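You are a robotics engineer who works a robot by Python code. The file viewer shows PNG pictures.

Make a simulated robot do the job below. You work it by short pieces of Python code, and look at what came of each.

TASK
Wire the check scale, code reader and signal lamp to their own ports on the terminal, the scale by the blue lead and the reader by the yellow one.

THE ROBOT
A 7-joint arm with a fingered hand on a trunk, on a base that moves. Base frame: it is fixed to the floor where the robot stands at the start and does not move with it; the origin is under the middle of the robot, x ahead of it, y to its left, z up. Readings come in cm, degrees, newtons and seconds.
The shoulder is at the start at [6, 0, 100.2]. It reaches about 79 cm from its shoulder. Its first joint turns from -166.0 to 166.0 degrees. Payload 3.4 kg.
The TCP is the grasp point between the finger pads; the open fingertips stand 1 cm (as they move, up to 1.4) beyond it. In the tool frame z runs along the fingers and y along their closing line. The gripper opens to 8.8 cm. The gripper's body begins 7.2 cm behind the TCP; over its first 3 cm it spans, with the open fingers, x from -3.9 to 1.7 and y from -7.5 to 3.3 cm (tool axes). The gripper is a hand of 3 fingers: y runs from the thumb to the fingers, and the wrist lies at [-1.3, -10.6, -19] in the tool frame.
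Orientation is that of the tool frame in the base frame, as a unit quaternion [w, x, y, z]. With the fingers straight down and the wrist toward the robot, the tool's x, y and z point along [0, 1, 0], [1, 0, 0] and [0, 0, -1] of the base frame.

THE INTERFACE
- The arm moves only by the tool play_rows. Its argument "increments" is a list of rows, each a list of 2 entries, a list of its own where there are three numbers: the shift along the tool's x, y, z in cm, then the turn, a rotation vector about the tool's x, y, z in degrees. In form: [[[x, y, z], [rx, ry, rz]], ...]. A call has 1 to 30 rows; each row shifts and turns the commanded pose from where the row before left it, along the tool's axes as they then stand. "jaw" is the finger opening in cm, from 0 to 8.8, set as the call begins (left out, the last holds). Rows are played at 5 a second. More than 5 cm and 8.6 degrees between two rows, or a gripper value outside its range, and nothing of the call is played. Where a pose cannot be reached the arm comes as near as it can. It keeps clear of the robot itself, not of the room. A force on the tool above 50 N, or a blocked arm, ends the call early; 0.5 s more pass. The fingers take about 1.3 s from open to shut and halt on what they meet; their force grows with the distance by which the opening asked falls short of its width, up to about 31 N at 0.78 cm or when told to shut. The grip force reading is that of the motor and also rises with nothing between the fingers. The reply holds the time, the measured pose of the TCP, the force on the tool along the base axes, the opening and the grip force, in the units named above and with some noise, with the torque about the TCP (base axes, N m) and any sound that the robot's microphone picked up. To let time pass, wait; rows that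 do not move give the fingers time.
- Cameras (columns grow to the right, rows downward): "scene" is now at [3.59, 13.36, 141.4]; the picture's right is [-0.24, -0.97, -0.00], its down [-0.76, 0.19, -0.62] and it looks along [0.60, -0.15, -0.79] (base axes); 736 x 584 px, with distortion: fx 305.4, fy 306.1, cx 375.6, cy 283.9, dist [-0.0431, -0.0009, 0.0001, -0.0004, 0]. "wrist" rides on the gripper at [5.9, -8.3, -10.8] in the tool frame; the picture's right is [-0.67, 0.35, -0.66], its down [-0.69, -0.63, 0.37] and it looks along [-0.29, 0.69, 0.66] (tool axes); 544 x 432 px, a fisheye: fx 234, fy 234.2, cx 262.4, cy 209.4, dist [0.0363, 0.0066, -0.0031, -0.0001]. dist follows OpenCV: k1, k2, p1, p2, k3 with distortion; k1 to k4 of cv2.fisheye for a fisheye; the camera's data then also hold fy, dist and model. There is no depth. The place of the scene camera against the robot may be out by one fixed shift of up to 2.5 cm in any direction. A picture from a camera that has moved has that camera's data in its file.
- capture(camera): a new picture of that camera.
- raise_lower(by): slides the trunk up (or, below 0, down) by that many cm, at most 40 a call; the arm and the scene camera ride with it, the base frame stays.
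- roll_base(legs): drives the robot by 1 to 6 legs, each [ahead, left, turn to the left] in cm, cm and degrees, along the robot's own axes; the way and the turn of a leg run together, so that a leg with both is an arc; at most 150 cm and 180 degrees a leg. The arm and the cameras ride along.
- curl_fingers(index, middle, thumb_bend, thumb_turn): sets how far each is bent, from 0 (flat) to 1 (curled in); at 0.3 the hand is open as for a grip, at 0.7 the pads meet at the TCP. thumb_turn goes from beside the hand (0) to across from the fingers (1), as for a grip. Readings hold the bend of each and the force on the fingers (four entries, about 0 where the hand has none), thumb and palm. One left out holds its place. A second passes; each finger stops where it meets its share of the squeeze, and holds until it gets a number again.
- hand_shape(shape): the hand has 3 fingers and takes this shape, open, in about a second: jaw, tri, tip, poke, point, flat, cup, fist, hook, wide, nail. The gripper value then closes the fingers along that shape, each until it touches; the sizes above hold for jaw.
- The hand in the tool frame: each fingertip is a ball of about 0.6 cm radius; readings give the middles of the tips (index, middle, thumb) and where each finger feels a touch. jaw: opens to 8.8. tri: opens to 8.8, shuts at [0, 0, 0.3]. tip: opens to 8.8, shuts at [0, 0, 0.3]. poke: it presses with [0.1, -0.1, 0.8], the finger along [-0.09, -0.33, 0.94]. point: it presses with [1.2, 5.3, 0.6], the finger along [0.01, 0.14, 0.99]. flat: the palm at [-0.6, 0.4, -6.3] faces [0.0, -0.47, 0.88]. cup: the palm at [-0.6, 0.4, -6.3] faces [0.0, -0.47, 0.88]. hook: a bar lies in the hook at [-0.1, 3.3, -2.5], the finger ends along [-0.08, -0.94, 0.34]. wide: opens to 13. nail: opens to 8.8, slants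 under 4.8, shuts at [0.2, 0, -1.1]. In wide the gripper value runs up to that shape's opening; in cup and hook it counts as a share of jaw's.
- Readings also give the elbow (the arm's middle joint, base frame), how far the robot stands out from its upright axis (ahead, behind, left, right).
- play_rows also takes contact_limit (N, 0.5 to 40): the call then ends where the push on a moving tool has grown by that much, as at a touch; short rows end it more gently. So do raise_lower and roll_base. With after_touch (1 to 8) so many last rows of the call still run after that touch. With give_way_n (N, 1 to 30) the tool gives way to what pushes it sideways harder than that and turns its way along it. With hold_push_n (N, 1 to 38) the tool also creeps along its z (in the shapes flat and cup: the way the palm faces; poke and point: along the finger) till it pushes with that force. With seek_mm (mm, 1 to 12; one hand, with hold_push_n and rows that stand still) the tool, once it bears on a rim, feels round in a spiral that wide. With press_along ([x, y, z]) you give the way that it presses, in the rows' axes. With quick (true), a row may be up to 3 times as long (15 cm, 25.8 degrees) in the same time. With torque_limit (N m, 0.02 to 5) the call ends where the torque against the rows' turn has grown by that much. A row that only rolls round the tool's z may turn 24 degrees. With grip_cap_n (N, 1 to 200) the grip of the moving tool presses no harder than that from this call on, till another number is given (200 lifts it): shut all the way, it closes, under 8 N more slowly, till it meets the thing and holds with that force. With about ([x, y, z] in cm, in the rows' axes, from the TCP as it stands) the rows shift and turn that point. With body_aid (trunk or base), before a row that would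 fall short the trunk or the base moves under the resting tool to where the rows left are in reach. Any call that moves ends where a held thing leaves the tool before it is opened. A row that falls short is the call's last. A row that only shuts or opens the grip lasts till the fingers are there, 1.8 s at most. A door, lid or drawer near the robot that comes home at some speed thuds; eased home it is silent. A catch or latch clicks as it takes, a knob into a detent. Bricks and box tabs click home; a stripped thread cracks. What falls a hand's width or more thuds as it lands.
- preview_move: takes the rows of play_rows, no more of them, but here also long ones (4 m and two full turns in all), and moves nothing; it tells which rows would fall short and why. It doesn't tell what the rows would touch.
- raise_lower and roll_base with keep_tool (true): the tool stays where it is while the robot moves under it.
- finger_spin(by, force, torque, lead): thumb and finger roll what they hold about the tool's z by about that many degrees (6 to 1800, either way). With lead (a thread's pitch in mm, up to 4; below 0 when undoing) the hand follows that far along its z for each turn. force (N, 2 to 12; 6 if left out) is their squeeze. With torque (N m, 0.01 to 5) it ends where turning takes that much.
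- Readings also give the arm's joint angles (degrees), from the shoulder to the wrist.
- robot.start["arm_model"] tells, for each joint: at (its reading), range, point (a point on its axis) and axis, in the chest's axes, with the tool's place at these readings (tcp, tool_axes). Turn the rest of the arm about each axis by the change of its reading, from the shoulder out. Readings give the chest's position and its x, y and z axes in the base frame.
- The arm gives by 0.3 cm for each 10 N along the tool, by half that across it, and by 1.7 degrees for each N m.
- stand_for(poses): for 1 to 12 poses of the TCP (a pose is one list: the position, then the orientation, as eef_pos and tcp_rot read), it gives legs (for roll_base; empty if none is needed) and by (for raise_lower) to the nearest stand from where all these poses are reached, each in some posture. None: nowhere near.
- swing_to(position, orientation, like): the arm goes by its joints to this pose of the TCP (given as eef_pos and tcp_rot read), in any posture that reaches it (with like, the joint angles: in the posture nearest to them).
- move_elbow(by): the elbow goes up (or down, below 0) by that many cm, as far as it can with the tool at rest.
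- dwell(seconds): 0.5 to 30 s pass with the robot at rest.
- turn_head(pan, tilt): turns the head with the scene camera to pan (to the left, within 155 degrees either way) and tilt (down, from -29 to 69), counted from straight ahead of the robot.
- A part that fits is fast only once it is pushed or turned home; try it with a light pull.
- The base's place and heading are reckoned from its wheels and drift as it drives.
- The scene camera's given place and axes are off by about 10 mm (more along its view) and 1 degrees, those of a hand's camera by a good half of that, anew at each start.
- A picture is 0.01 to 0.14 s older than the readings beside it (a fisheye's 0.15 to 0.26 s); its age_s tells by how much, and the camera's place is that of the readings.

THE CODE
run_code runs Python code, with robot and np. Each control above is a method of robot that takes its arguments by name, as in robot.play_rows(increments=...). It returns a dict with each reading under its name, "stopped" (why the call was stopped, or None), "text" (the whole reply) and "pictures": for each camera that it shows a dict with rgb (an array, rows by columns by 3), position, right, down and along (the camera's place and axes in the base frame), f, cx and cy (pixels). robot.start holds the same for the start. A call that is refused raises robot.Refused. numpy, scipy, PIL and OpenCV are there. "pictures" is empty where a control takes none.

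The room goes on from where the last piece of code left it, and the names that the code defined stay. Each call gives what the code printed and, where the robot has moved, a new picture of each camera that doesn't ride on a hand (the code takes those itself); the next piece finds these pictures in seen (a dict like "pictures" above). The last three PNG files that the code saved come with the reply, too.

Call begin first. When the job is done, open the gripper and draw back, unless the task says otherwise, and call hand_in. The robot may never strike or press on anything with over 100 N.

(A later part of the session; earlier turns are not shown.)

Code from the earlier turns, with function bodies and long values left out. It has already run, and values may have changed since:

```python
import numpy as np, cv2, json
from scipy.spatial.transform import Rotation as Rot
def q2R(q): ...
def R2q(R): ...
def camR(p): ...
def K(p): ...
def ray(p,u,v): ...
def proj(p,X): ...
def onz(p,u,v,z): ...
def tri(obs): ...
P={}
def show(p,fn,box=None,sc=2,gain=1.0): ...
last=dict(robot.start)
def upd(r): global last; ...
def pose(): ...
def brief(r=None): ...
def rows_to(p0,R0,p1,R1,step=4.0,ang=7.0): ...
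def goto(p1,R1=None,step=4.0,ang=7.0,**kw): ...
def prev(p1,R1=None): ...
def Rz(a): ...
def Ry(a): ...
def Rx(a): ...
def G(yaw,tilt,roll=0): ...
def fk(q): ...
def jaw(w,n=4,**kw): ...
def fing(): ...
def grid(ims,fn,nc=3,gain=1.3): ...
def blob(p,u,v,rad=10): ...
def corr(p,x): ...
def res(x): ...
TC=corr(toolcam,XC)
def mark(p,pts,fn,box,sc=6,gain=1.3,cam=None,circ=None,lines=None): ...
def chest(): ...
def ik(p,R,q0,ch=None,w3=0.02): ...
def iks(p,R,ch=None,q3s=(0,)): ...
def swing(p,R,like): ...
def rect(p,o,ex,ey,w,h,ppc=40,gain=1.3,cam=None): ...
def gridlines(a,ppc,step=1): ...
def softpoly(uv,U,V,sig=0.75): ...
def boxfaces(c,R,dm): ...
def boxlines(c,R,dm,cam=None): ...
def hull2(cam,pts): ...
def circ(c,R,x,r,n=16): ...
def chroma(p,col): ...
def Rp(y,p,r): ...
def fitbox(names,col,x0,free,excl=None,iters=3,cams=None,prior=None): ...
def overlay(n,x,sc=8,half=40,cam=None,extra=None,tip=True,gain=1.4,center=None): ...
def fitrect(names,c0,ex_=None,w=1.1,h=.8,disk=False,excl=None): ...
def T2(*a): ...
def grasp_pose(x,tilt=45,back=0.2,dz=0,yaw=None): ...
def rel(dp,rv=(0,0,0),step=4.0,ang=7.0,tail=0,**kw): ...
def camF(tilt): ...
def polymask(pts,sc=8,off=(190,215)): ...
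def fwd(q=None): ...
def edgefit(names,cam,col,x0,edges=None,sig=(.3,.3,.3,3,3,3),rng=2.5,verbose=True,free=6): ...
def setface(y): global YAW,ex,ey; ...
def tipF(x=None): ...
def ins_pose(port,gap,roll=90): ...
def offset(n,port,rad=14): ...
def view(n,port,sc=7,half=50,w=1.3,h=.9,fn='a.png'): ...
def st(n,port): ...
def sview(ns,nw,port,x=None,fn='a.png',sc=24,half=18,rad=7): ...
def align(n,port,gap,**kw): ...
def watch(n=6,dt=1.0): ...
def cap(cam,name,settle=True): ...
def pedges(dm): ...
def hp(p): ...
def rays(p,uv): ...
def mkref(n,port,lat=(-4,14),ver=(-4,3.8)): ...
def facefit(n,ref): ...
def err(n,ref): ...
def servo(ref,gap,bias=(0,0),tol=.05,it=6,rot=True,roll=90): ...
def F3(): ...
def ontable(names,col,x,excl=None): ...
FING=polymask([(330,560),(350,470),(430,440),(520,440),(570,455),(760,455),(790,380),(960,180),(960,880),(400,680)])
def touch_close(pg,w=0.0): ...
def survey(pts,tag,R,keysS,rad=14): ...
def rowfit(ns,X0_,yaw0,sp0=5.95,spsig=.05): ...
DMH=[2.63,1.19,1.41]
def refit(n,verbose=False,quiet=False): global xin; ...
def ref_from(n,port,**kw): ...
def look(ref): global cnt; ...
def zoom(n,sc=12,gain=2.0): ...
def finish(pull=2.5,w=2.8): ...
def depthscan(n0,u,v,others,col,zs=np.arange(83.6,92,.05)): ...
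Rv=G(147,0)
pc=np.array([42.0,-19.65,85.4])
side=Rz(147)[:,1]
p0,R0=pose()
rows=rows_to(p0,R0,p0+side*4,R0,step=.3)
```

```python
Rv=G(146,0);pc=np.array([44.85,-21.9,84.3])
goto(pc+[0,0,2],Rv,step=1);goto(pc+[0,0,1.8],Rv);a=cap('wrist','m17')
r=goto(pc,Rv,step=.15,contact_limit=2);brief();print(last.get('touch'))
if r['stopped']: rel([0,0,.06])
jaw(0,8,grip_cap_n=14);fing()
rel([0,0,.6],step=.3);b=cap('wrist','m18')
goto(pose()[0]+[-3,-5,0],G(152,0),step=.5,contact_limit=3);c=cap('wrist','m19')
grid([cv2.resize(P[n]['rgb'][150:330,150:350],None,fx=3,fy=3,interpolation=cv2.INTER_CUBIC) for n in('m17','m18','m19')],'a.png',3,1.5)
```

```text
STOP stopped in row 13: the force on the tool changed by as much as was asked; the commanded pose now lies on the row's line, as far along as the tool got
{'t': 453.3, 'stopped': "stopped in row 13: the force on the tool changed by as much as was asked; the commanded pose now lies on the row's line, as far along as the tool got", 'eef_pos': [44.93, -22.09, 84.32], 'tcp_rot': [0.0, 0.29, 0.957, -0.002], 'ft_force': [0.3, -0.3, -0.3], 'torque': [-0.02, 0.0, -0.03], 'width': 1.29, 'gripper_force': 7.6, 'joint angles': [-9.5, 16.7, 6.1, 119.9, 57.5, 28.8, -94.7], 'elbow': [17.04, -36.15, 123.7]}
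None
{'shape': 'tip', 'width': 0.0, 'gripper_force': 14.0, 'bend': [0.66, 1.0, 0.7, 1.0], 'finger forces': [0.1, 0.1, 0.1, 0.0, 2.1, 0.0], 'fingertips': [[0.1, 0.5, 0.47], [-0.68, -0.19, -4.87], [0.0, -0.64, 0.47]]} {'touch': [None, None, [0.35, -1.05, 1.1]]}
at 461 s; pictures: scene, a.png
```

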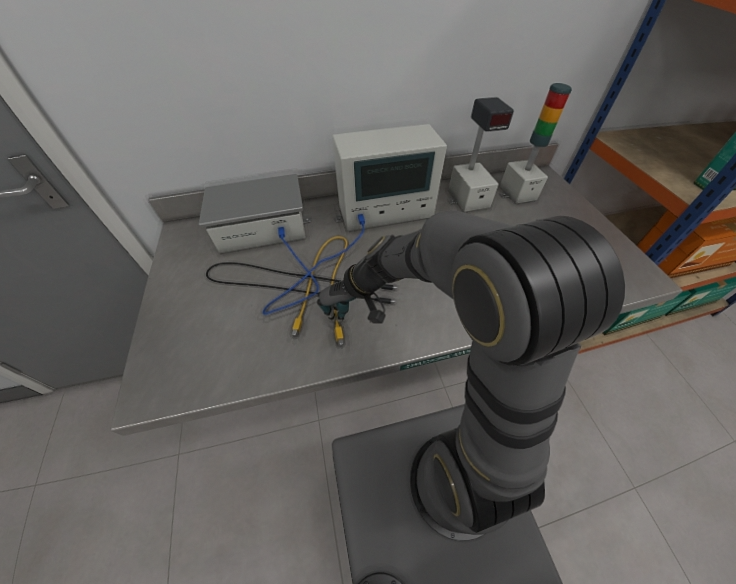

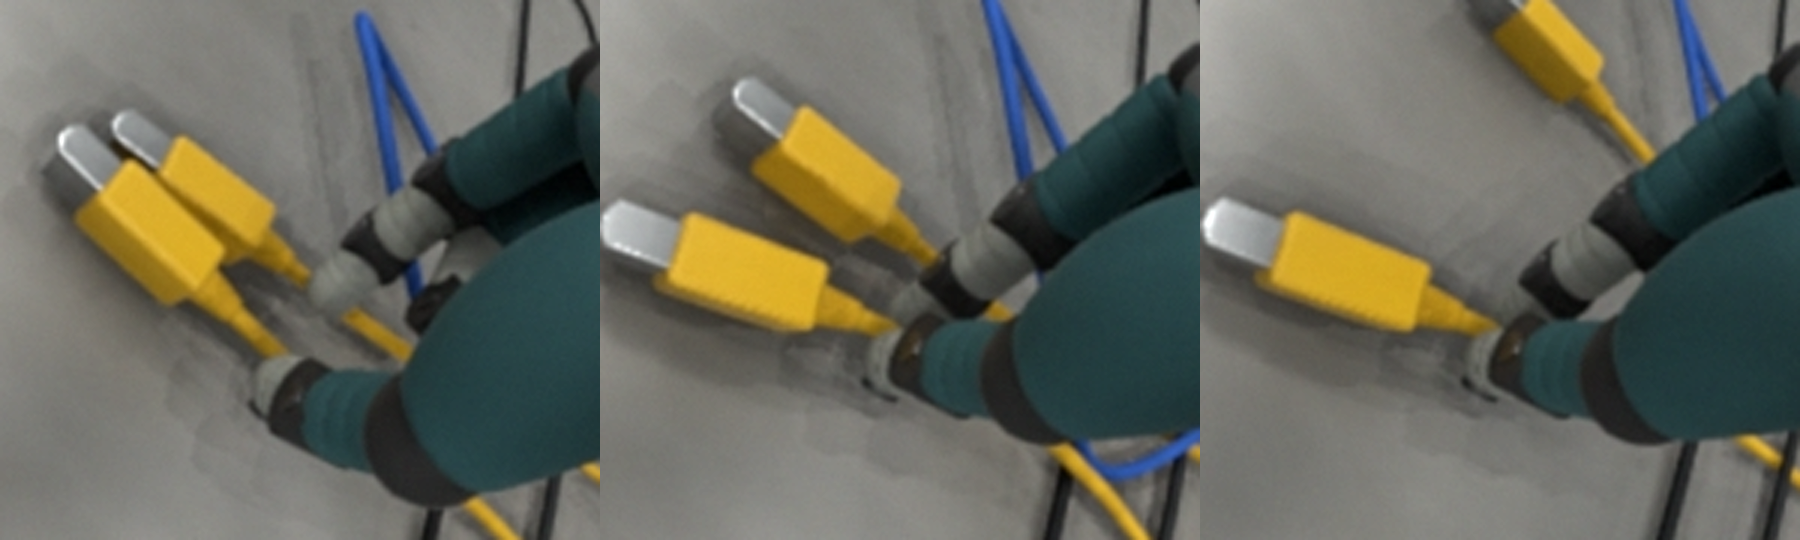

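```python
goto(pose()[0]+[-1,-2,0],G(125,0),step=.5,ang=4,contact_limit=3)
rel([0,0,-.5],step=.15,contact_limit=2)
jaw(2.5,6,grip_cap_n=200);rel([0,0,4],step=1)
goto([42,-31,92],G(150,30),ang=6);a=cap('wrist','n0');brief()
goto([41,-30,89],G(150,45),ang=6);b=cap('wrist','n1');brief()
show(a,'a.png',gain=1.3)
grid([gridlines(rect(P[n],[39,-26,84.9],[0,-1,0],[-1,0,0],14,14,50),50) for n in('n0','n1')],'b.png',2,1)
```

```text
{'t': 470.0, 'stopped': None, 'eef_pos': [41.92, -30.95, 92.11], 'tcp_rot': [-0.249, 0.252, 0.933, 0.068], 'ft_force': [0.8, -0.9, 0.1], 'torque': [0.0, -0.01, -0.01], 'width': 2.76, 'gripper_force': 0.1, 'joint angles': [5.5, 21.6, -0.9, 102.7, 46.2, 76.4, -81.1], 'elbow': [18.89, -39.97, 122.64]}
{'t': 471.6, 'stopped': None, 'eef_pos': [40.95, -30.09, 88.95], 'tcp_rot': [-0.369, 0.241, 0.892, 0.098], 'ft_force': [-0.1, -0.2, -0.1], 'torque': [0.01, -0.02, -0.03], 'width': 2.76, 'gripper_force': 0.0, 'joint angles': [7.0, 33.5, 0.2, 97.9, 48.7, 83.5, -77.9], 'elbow': [22.91, -41.16, 119.45]}
at 472 s; pictures: scene, a.png, b.png
```

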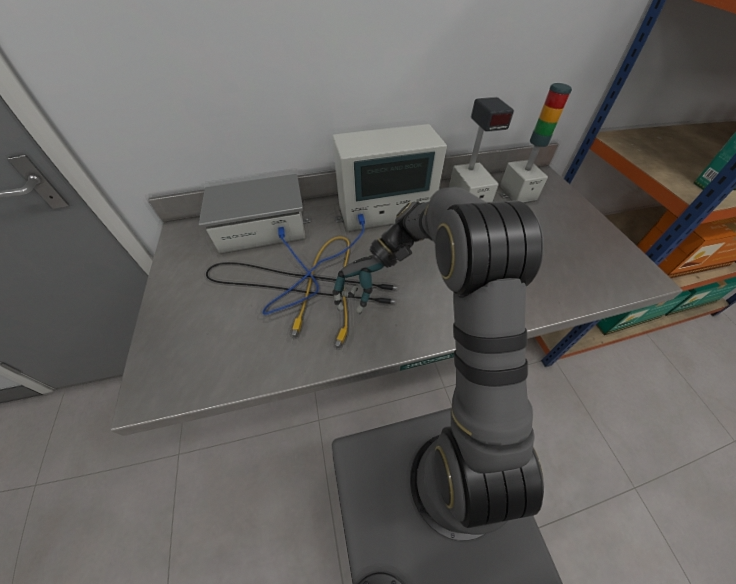

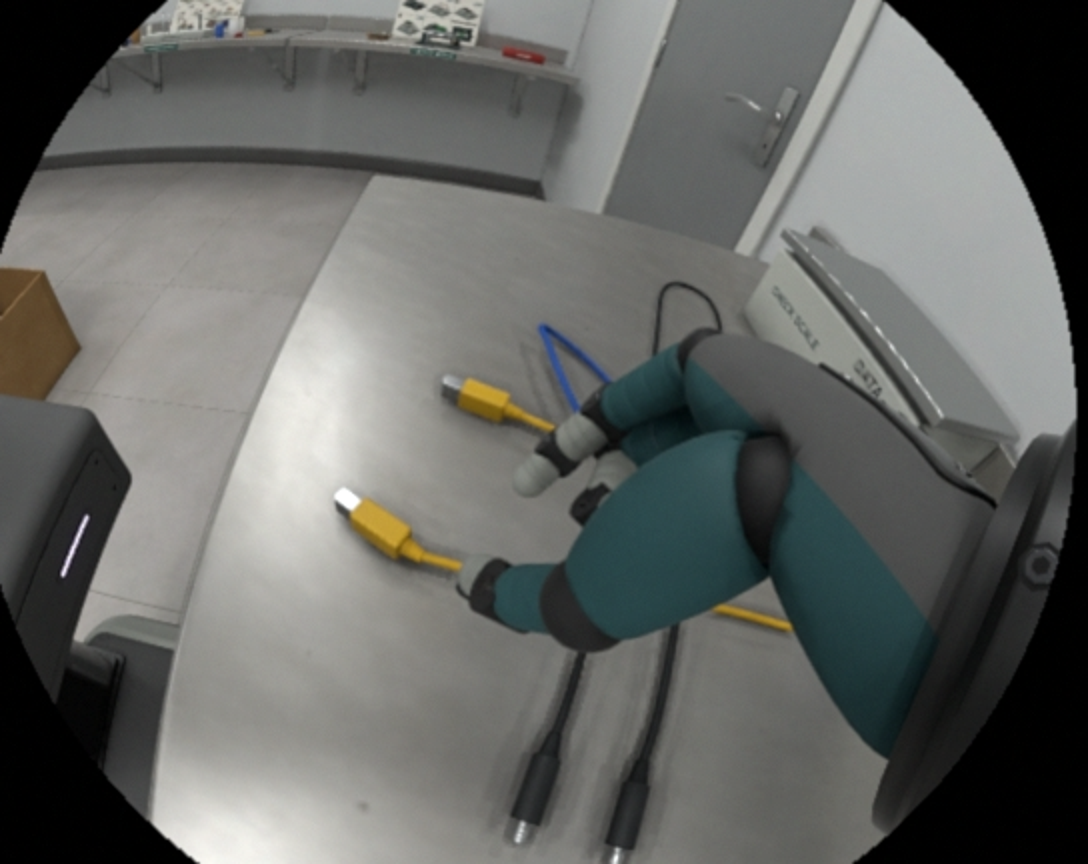

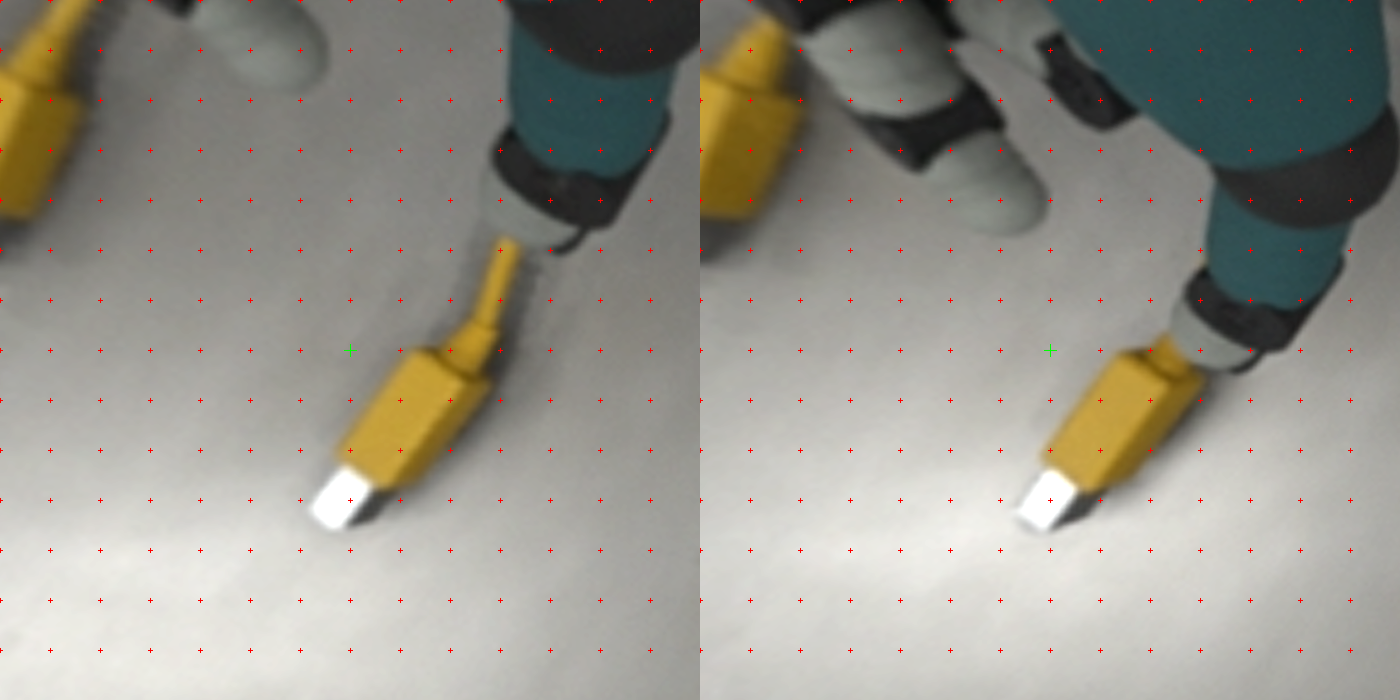

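```python
COL='y'
xy=ontable(['n0','n1'],'y',np.r_[37.65,-27.2,0,143.5],excl=lambda n:FING)
def pre_grasp(x,tilt,tag,col,back=.25):
    pg,Rg=grasp_pose(x,tilt,back=back)
    goto(pg+[0,0,3.0],Rg,step=1.5,contact_limit=4)
    goto(pg+[0,0,1.0],Rg,step=.5,contact_limit=3);brief()
    cap('wrist',tag);a=overlay(tag,x)
    x3=ontable([tag],col,x,excl=lambda n:FING);grid([a,overlay(tag,x3)],'a.png',2,1);return x3
x3=pre_grasp(xy,49,'n2','y');print(fwd())
```

```text
fit [ 37.62 -27.1   84.28 142.76   0.     0.     2.7    1.22   1.4 ] rms 8.9
{'t': 475.1, 'stopped': None, 'eef_pos': [38.16, -27.47, 85.43], 'tcp_rot': [-0.393, 0.287, 0.863, 0.133], 'ft_force': [-0.1, 0.2, -0.1], 'torque': [-0.04, 0.02, 0.0], 'width': 2.76, 'gripper_force': 0.0, 'joint angles': [7.5, 33.1, 1.6, 109.8, 55.6, 75.2, -81.5], 'elbow': [22.89, -41.09, 119.74]}
fit [ 37.67 -27.14  84.28 142.61   0.     0.     2.7    1.22   1.4 ] rms 6.4
[[  6.2 -37.6  84.3]
 [  6.2 -37.5  99.6]
 [ 10.4 -38.5 106.2]
 [ 22.9 -41.2 119.6]
 [ 31.5 -42.8 113.7]
 [ 44.  -45.1  96.9]
 [ 43.2 -39.1  93.2]]
at 476 s; pictures: scene, a.png
```

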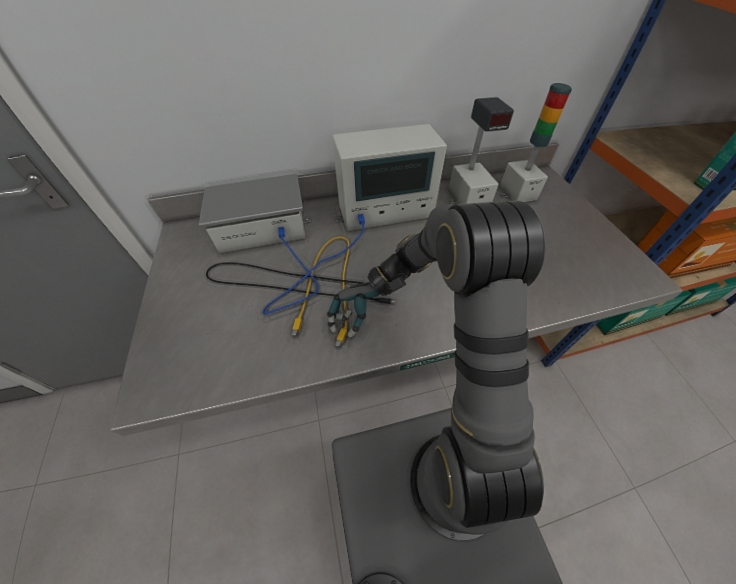

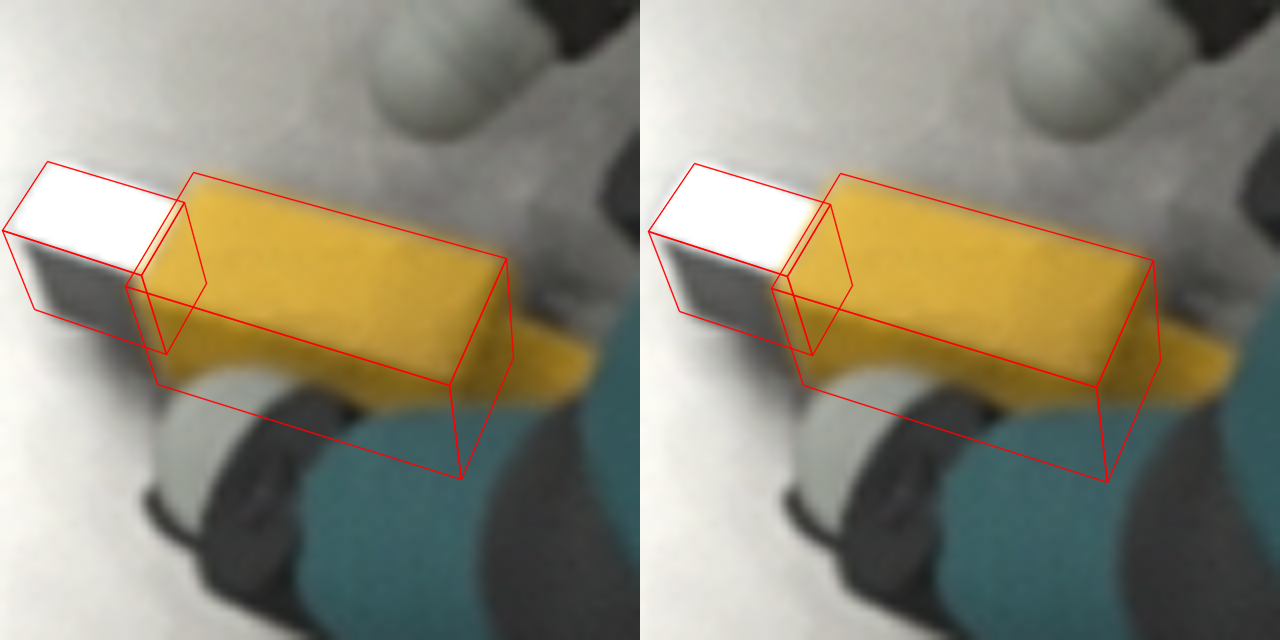

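```python
touch_close(grasp_pose(x3,49,back=.25)[0])
cap('wrist','n3');refit.y=None;xin=np.r_[.45,.15,0,0,-4,0,DMH];refit('n3')
rel([0,0,1.5],step=.5)
goto([31,-26,89],G(150,45),step=1,contact_limit=4);print(last['ft_force'],last['joint angles'])
p=cap('scene','n4s');show(p,'a.png',(190,190,470,400),4,1.4)
goto([27,-30,103],G(155,40),step=1,contact_limit=4);print(last['ft_force'],last['joint angles'])
p=cap('scene','n5s');show(p,'b.png',(190,190,470,400),4,1.4)
p=cap('wrist','n5');refit('n5');show(p,'c.png',gain=1.3)
```

```text
STOP stopped in row 15: the force on the tool changed by as much as was asked; the commanded pose now lies on the row's line, as far along as the tool got
touch at [38.15, -27.45, 84.27] [[0.16, 0.71, 0.13], None, [0.17, -0.59, 0.14]]
STOP stopped in row 1: the held thing left the tool; the commanded pose is now the measured one
{'shape': 'tip', 'width': 0.86, 'gripper_force': 2.8, 'bend': [0.66, 0.97, 0.64, 1.0], 'finger forces': [2.8, 0.1, 0.0, 0.0, 3.2, 0.1], 'fingertips': [[0.04, 0.98, 0.43], [-0.66, -0.27, -4.44], [0.04, -1.36, 0.32]]} {'touch': [[-0.03, 0.51, 0.29], None, [0.02, -0.91, 0.38]]}
{'shape': 'tip', 'width': 0.72, 'gripper_force': 13.9, 'bend': [0.67, 1.0, 0.65, 1.0], 'finger forces': [13.5, 0.0, 0.0, 0.1, 13.7, 0.0], 'fingertips': [[0.11, 0.81, 0.42], [-0.65, -0.22, -4.9], [0.08, -1.1, 0.2]]} {'touch': [[0.03, 0.46, 0.27], None, [0.03, -0.7, 0.26]]}
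plug [ 0.42  0.32  0.12  3.34 -5.89 -0.45] tip [ 3.02  0.47 -0.14]
[-0.2, 0.5, -0.1] [6.6, 16.1, 3.1, 125.7, 51.8, 74.9, -83.9]
[0.3, -0.8, -0.1] [9.8, -8.6, -0.5, 122.1, 43.3, 97.7, -73.3]
plug [ 0.49  0.38  0.15 -1.38 -3.04 -0.  ] tip [3.1  0.31 0.01]
at 499 s; pictures: scene, a.png, b.png, c.png
```

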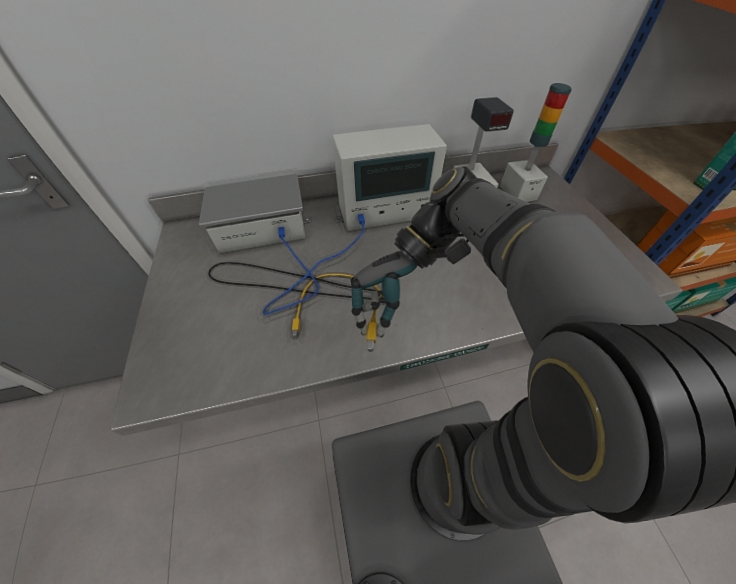

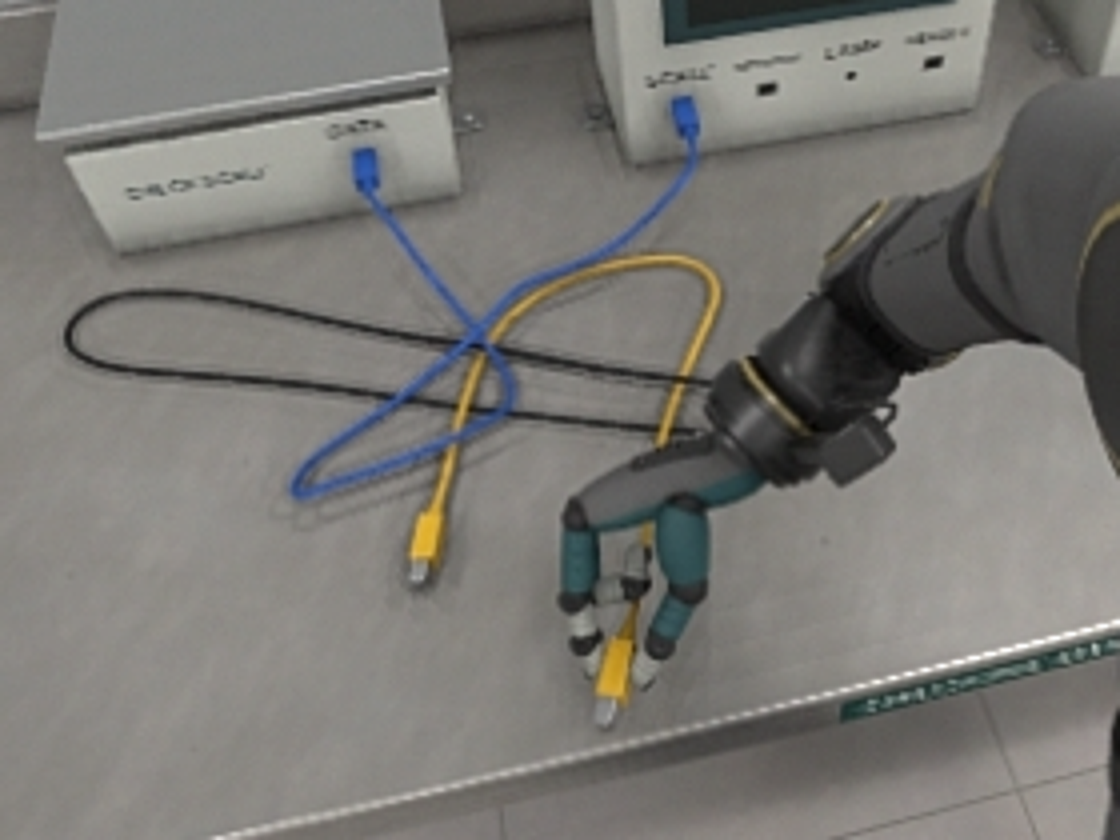

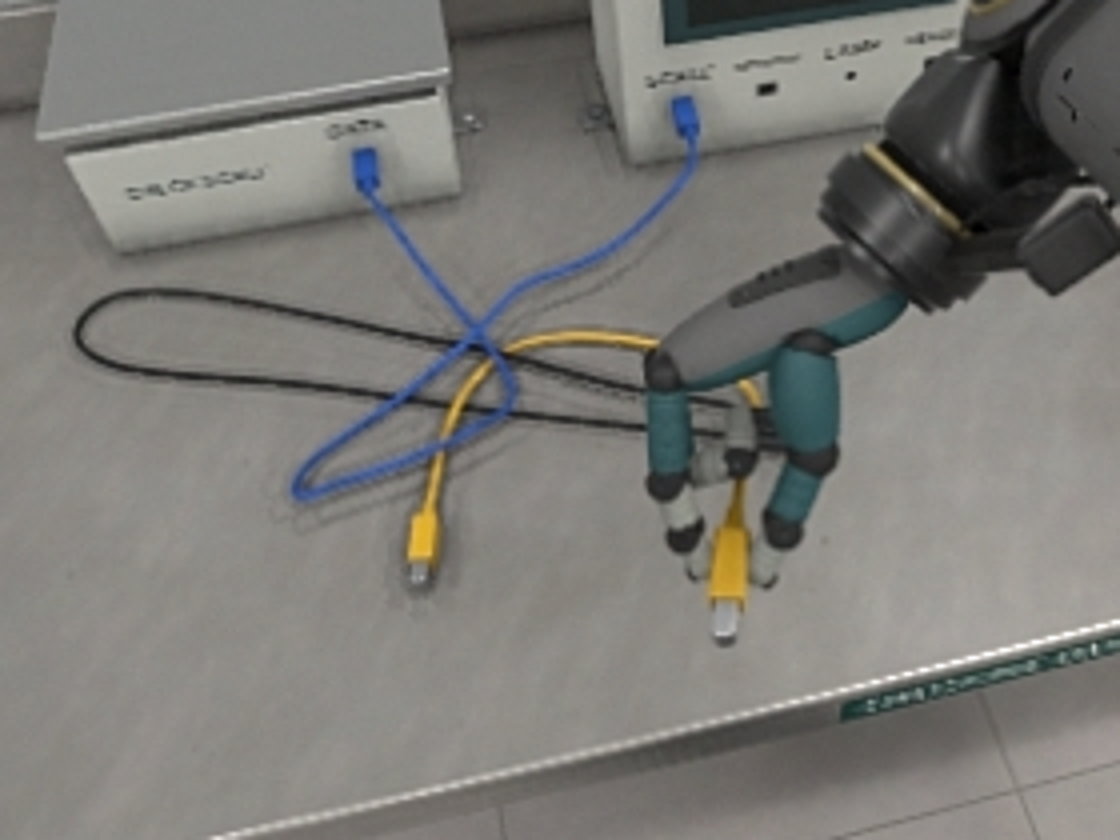

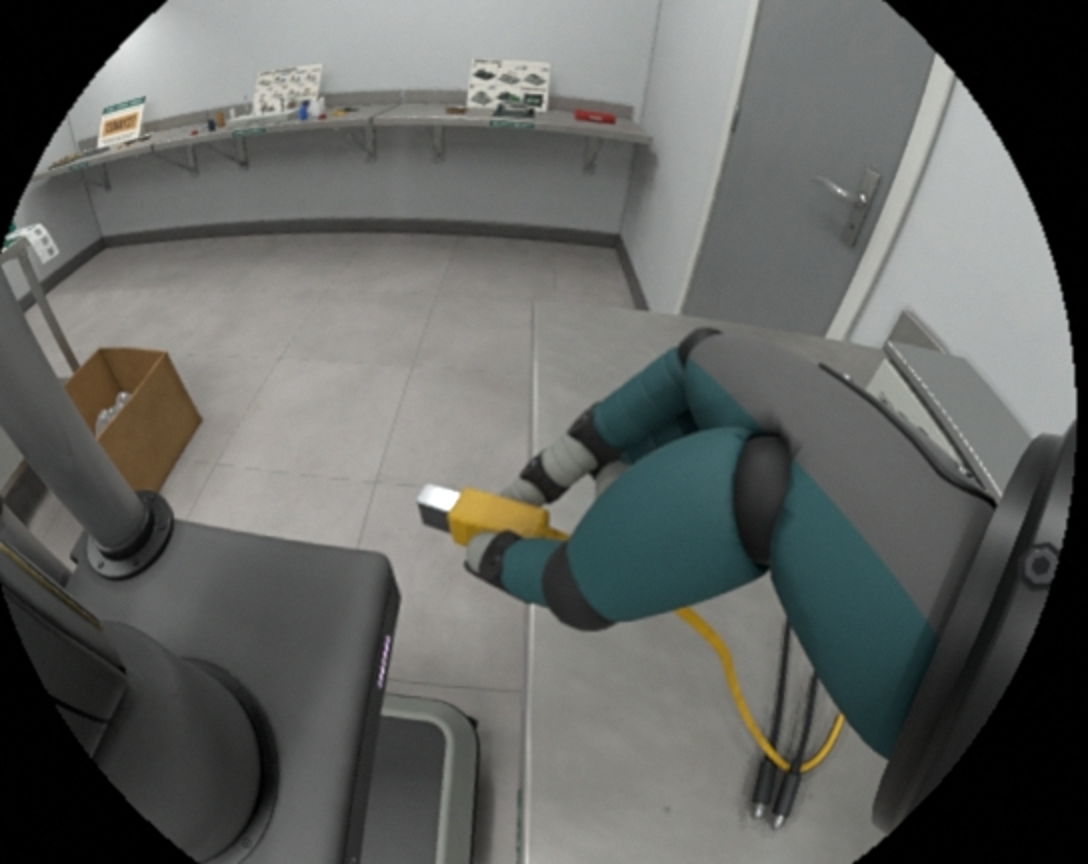

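```python
goto([38,-38,99],G(150,40),step=1,contact_limit=4)
upd(robot.roll_base(legs=[[0,-18,0]],contact_limit=5));print(last['robot x, y, heading'],last['eef_pos'],last['ft_force'],last['stopped'])
p=cap('scene','n6s');show(p,'a.png',(130,180,470,420),4,1.4)
def simpath(p1,R1,n=10,q=None,p0=None,R0=None):
    if p0 is None: p0,R0=pose()
    q=np.array(last['joint angles']) if q is None else q;rv=Rot.from_matrix(R0.T@R1).as_rotvec();c,Rc=chest()
    for t in np.linspace(0,1,n+1)[1:]:
        R=R0@Rot.from_rotvec(rv*t).as_matrix();pp=p0+(np.array(p1)-p0)*t;q,e=ik(pp,R,q);w=fk(q)[2]@Rc.T+c
        print(q,e,'dir',(R@[.707,0,.707]).round(2),'wrist',w[5].round(0),'cam',(pp+R@TC['position']).round(0))
    return q
simpath([52,-56,100],G(-5,45,90))
```

```text
[-1.45, -55.06, -4.9] [36.51, -55.71, 98.93] [0.3, 0.6, -0.5] None
[ 16.7  24.   -4.3  94.2  48.   98.8 -64.2] 0.0 dir [-0.74  0.66  0.11] wrist [ 43. -74. 111.] cam [ 37. -64. 111.]
[ 18.8  26.9  -4.3  94.   53.4  98.  -51.4] 0.0 dir [-0.55  0.78  0.29] wrist [ 43. -75. 108.] cam [ 39. -64. 110.]
[ 20.6  28.   -4.3  95.8  58.6  95.7 -38.8] 0.0 dir [-0.32  0.84  0.43] wrist [ 42. -76. 107.] cam [ 41. -65. 110.]
[ 21.9  27.5  -4.3  99.3  63.4  91.9 -26.3] 0.0 dir [-0.05  0.85  0.53] wrist [ 41. -77. 105.] cam [ 42. -66. 109.]
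[ 22.6  25.5  -4.3 103.8  67.9  86.9 -13.8] 0.0 dir [0.22 0.79 0.57] wrist [ 39. -76. 105.] cam [ 44. -66. 109.]
[ 22.4  22.2  -4.3 108.8  71.8  80.6  -0.6] 0.0 dir [0.48 0.68 0.55] wrist [ 38. -75. 105.] cam [ 45. -67. 108.]
[ 21.3  18.1  -4.3 113.4  74.8  73.3  13.8] 0.0 dir [0.71 0.52 0.48] wrist [ 36. -74. 105.] cam [ 46. -67. 108.]
[ 19.   13.7  -4.3 116.9  76.3  65.1  30.3] 0.0 dir [0.87 0.33 0.35] wrist [ 36. -72. 107.] cam [ 47. -67. 107.]
[ 15.5   9.6  -4.3 118.4  74.8  56.5  50. ] 0.0 dir [0.97 0.12 0.19] wrist [ 36. -70. 108.] cam [ 47. -67. 107.]
[ 11.3   7.   -4.3 117.1  68.8  48.8  74.1] 0.0 dir [ 1.   -0.09  0.  ] wrist [ 37. -67. 111.] cam [ 48. -67. 107.]
at 510 s; pictures: scene, a.png
```

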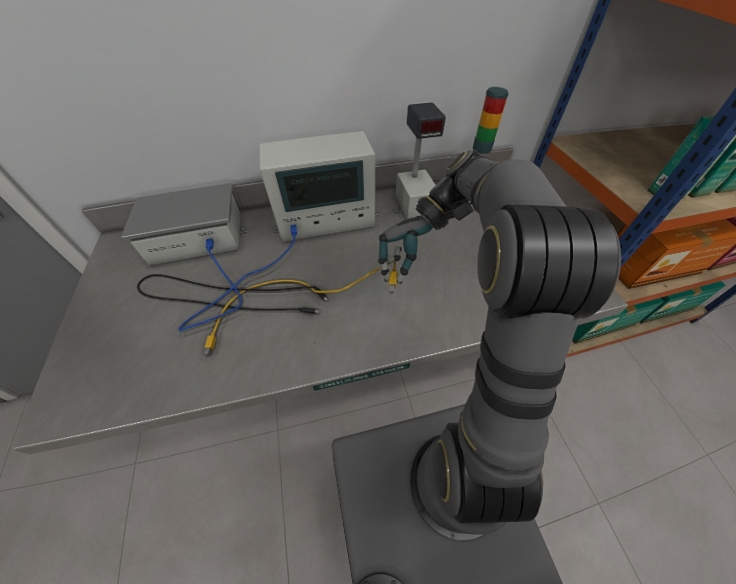

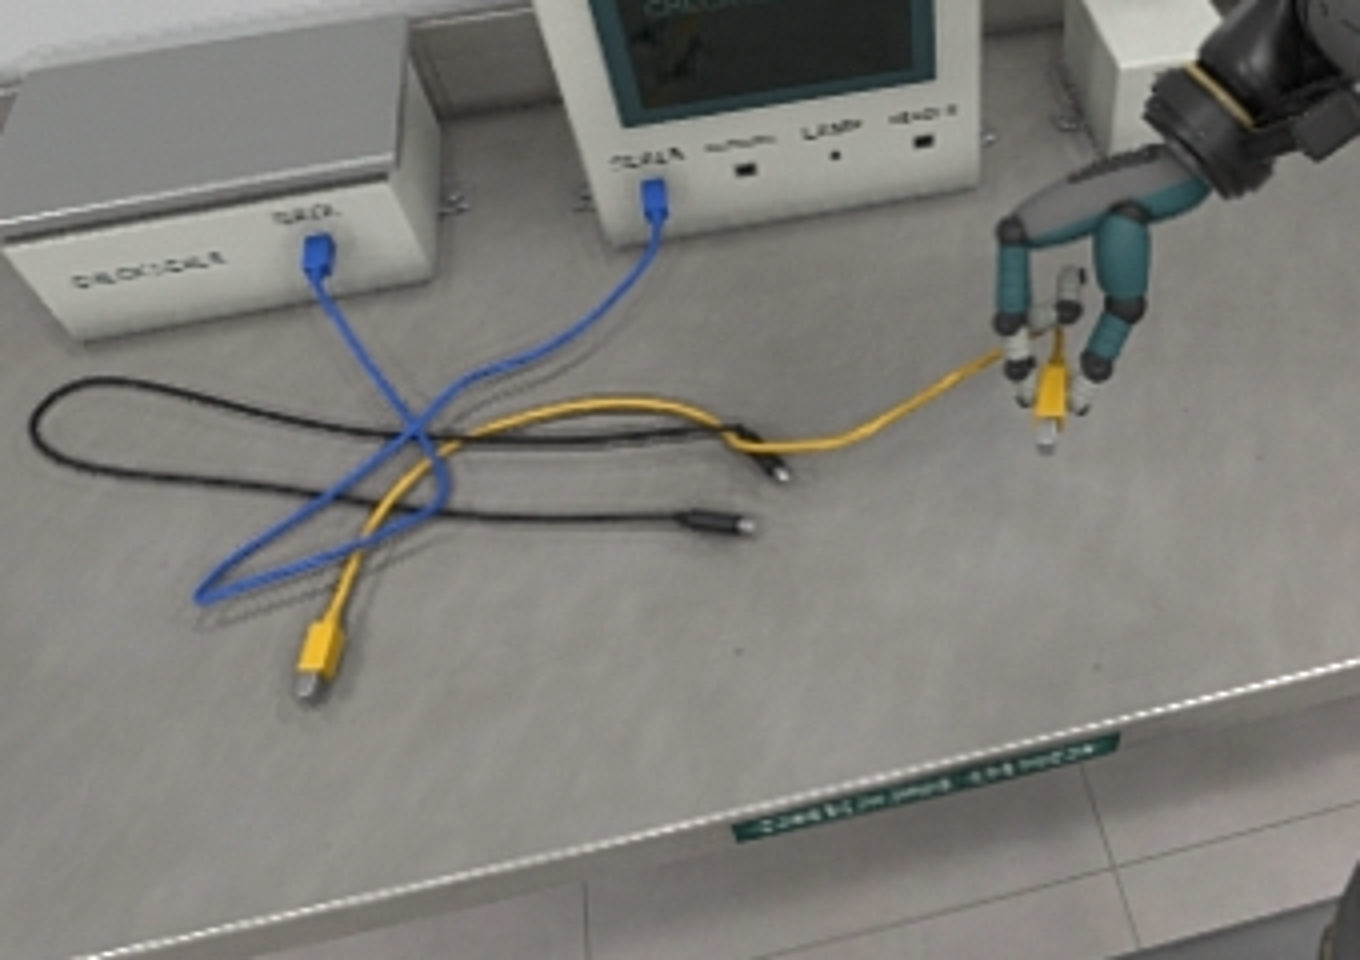

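```python
goto([32,-52,99],step=1,contact_limit=4)
upd(robot.roll_base(legs=[[0,20,0]],contact_limit=5));print(last['robot x, y, heading'],last['eef_pos'],last['ft_force'],last['stopped'])
p=cap('scene','n7s');show(p,'a.png',(190,190,470,400),4,1.4)
goto([31,-30,106],G(150,40),step=1,contact_limit=4)
upd(robot.roll_base(legs=[[-12,0,0]],contact_limit=4));print(last['robot x, y, heading'],last['eef_pos'],last['ft_force'],last['stopped'])
p=cap('scene','n8s');show(p,'b.png',(190,150,470,360),4,1.4)
show(cap('wrist','n8'),'c.png',gain=1.3)
```

```text
[0.28, -35.27, -5.2] [33.69, -32.15, 99.13] [0.4, -0.3, 0.0] None
[-12.14, -33.67, -5.2] [18.97, -28.9, 105.91] [-0.2, -0.6, -0.4] None
at 527 s; pictures: scene, a.png, b.png, c.png
```

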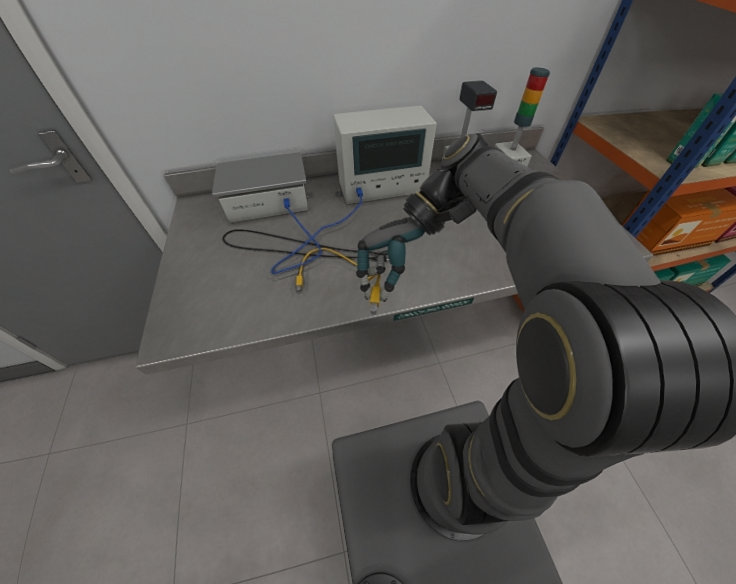

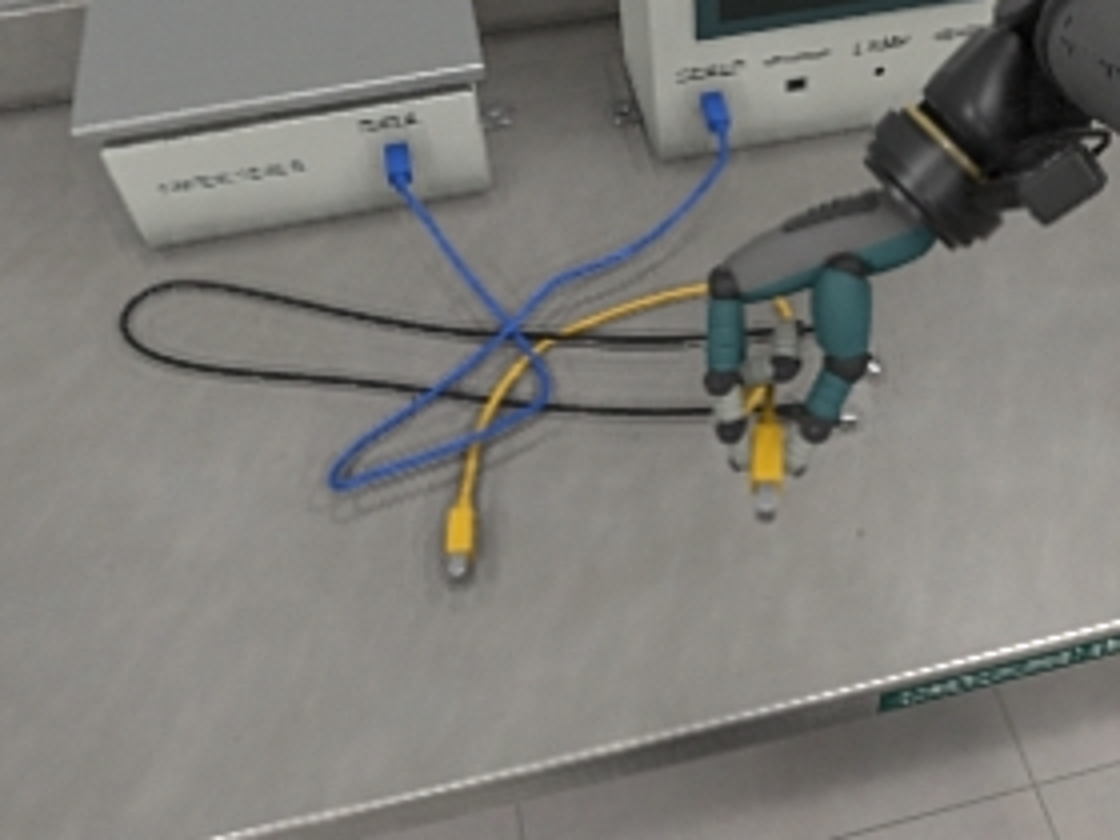

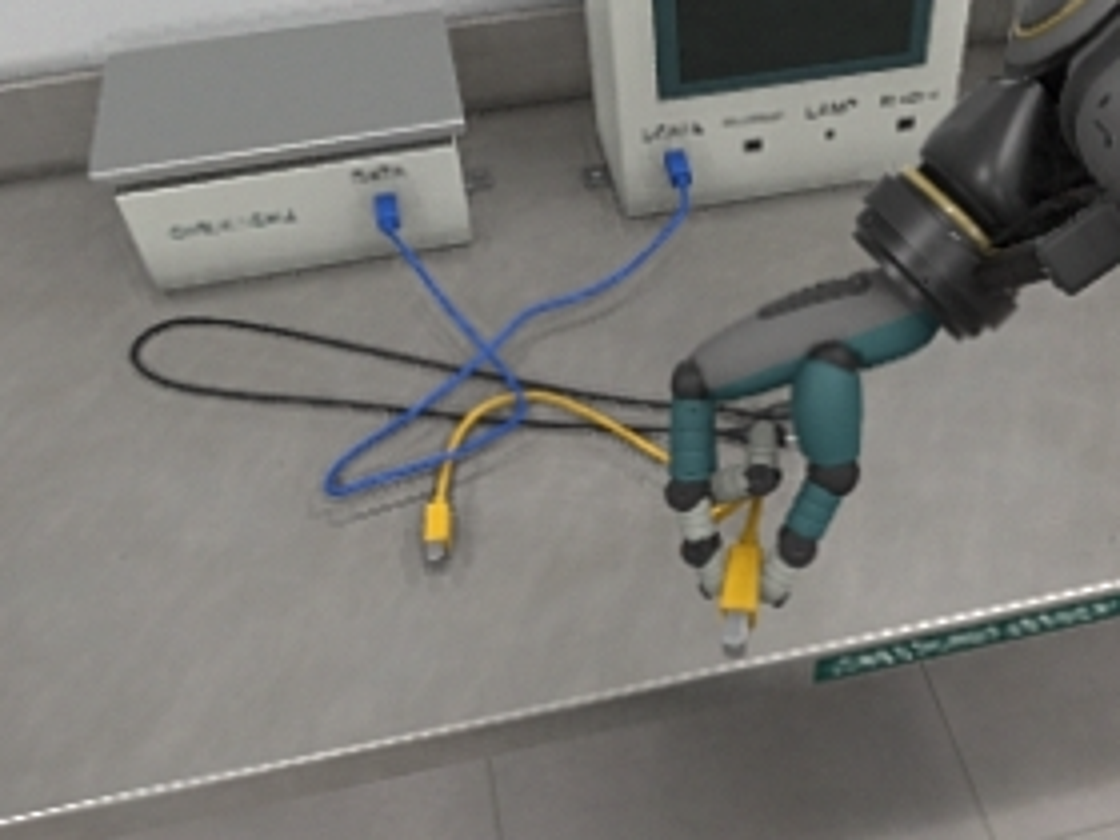

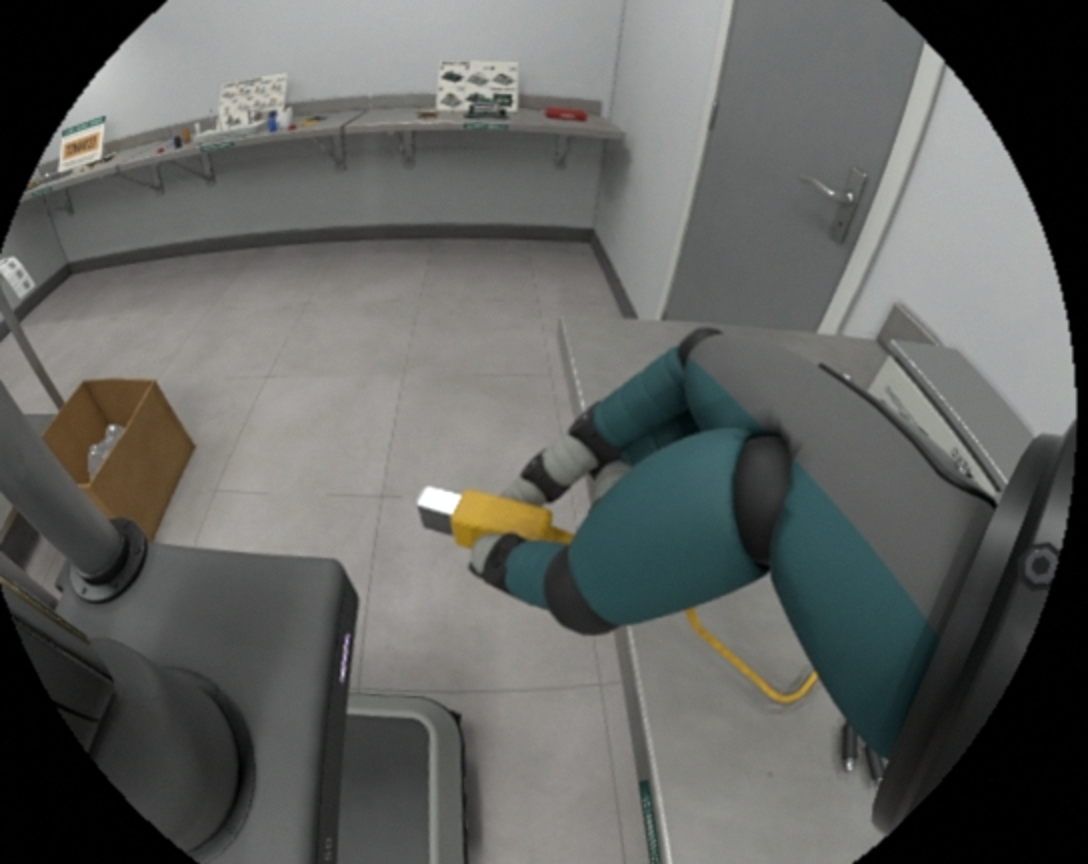

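```python
rel([0,0,5],step=1,contact_limit=4)
upd(robot.roll_base(legs=[[0,-12,0]],contact_limit=5))
p=cap('scene','n9s');show(p,'a.png',(160,150,440,360),4,1.4)
goto(pose()[0]+[6,0,-9],step=2)
upd(robot.roll_base(legs=[[12,-8,0]]));print(last['robot x, y, heading'],last['eef_pos'],last['ft_force'],last['stopped'])
goto([52,-54,100],G(-5,45,90),ang=4,step=1);brief();fing()
p=cap('scene','n10s');show(p,'b.png',(130,180,470,420),4,1.4)
p=cap('wrist','n10');refit('n10');show(p,'c.png',gain=1.3)
```

```text
[-1.54, -54.79, -5.2] [35.17, -49.63, 101.76] [-0.9, -0.4, 0.2] None
{'t': 546.4, 'stopped': None, 'eef_pos': [51.91, -54.08, 100.06], 'tcp_rot': [-0.641, 0.642, -0.298, 0.298], 'ft_force': [-0.2, 0.7, 0.4], 'torque': [0.0, 0.0, 0.02], 'width': 0.74, 'gripper_force': 14.1, 'joint angles': [4.9, 5.7, -7.6, 118.5, 69.8, 46.7, 75.1], 'elbow': [10.43, -56.9, 125.6]}
{'shape': 'tip', 'width': 0.74, 'gripper_force': 14.1, 'bend': [0.68, 1.0, 0.64, 1.0], 'finger forces': [13.6, 0.1, 0.1, 0.0, 13.4, 0.0], 'fingertips': [[0.18, 0.77, 0.32], [-0.67, -0.14, -5.04], [0.13, -1.11, 0.27]]} {'touch': [[0.09, 0.59, 0.25], None, [0.13, -0.82, 0.2]]}
plug [ 0.47  0.36  0.13  1.13 -0.27  0.34] tip [3.08 0.41 0.11]
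at 547 s; pictures: scene, a.png, b.png, c.png
```

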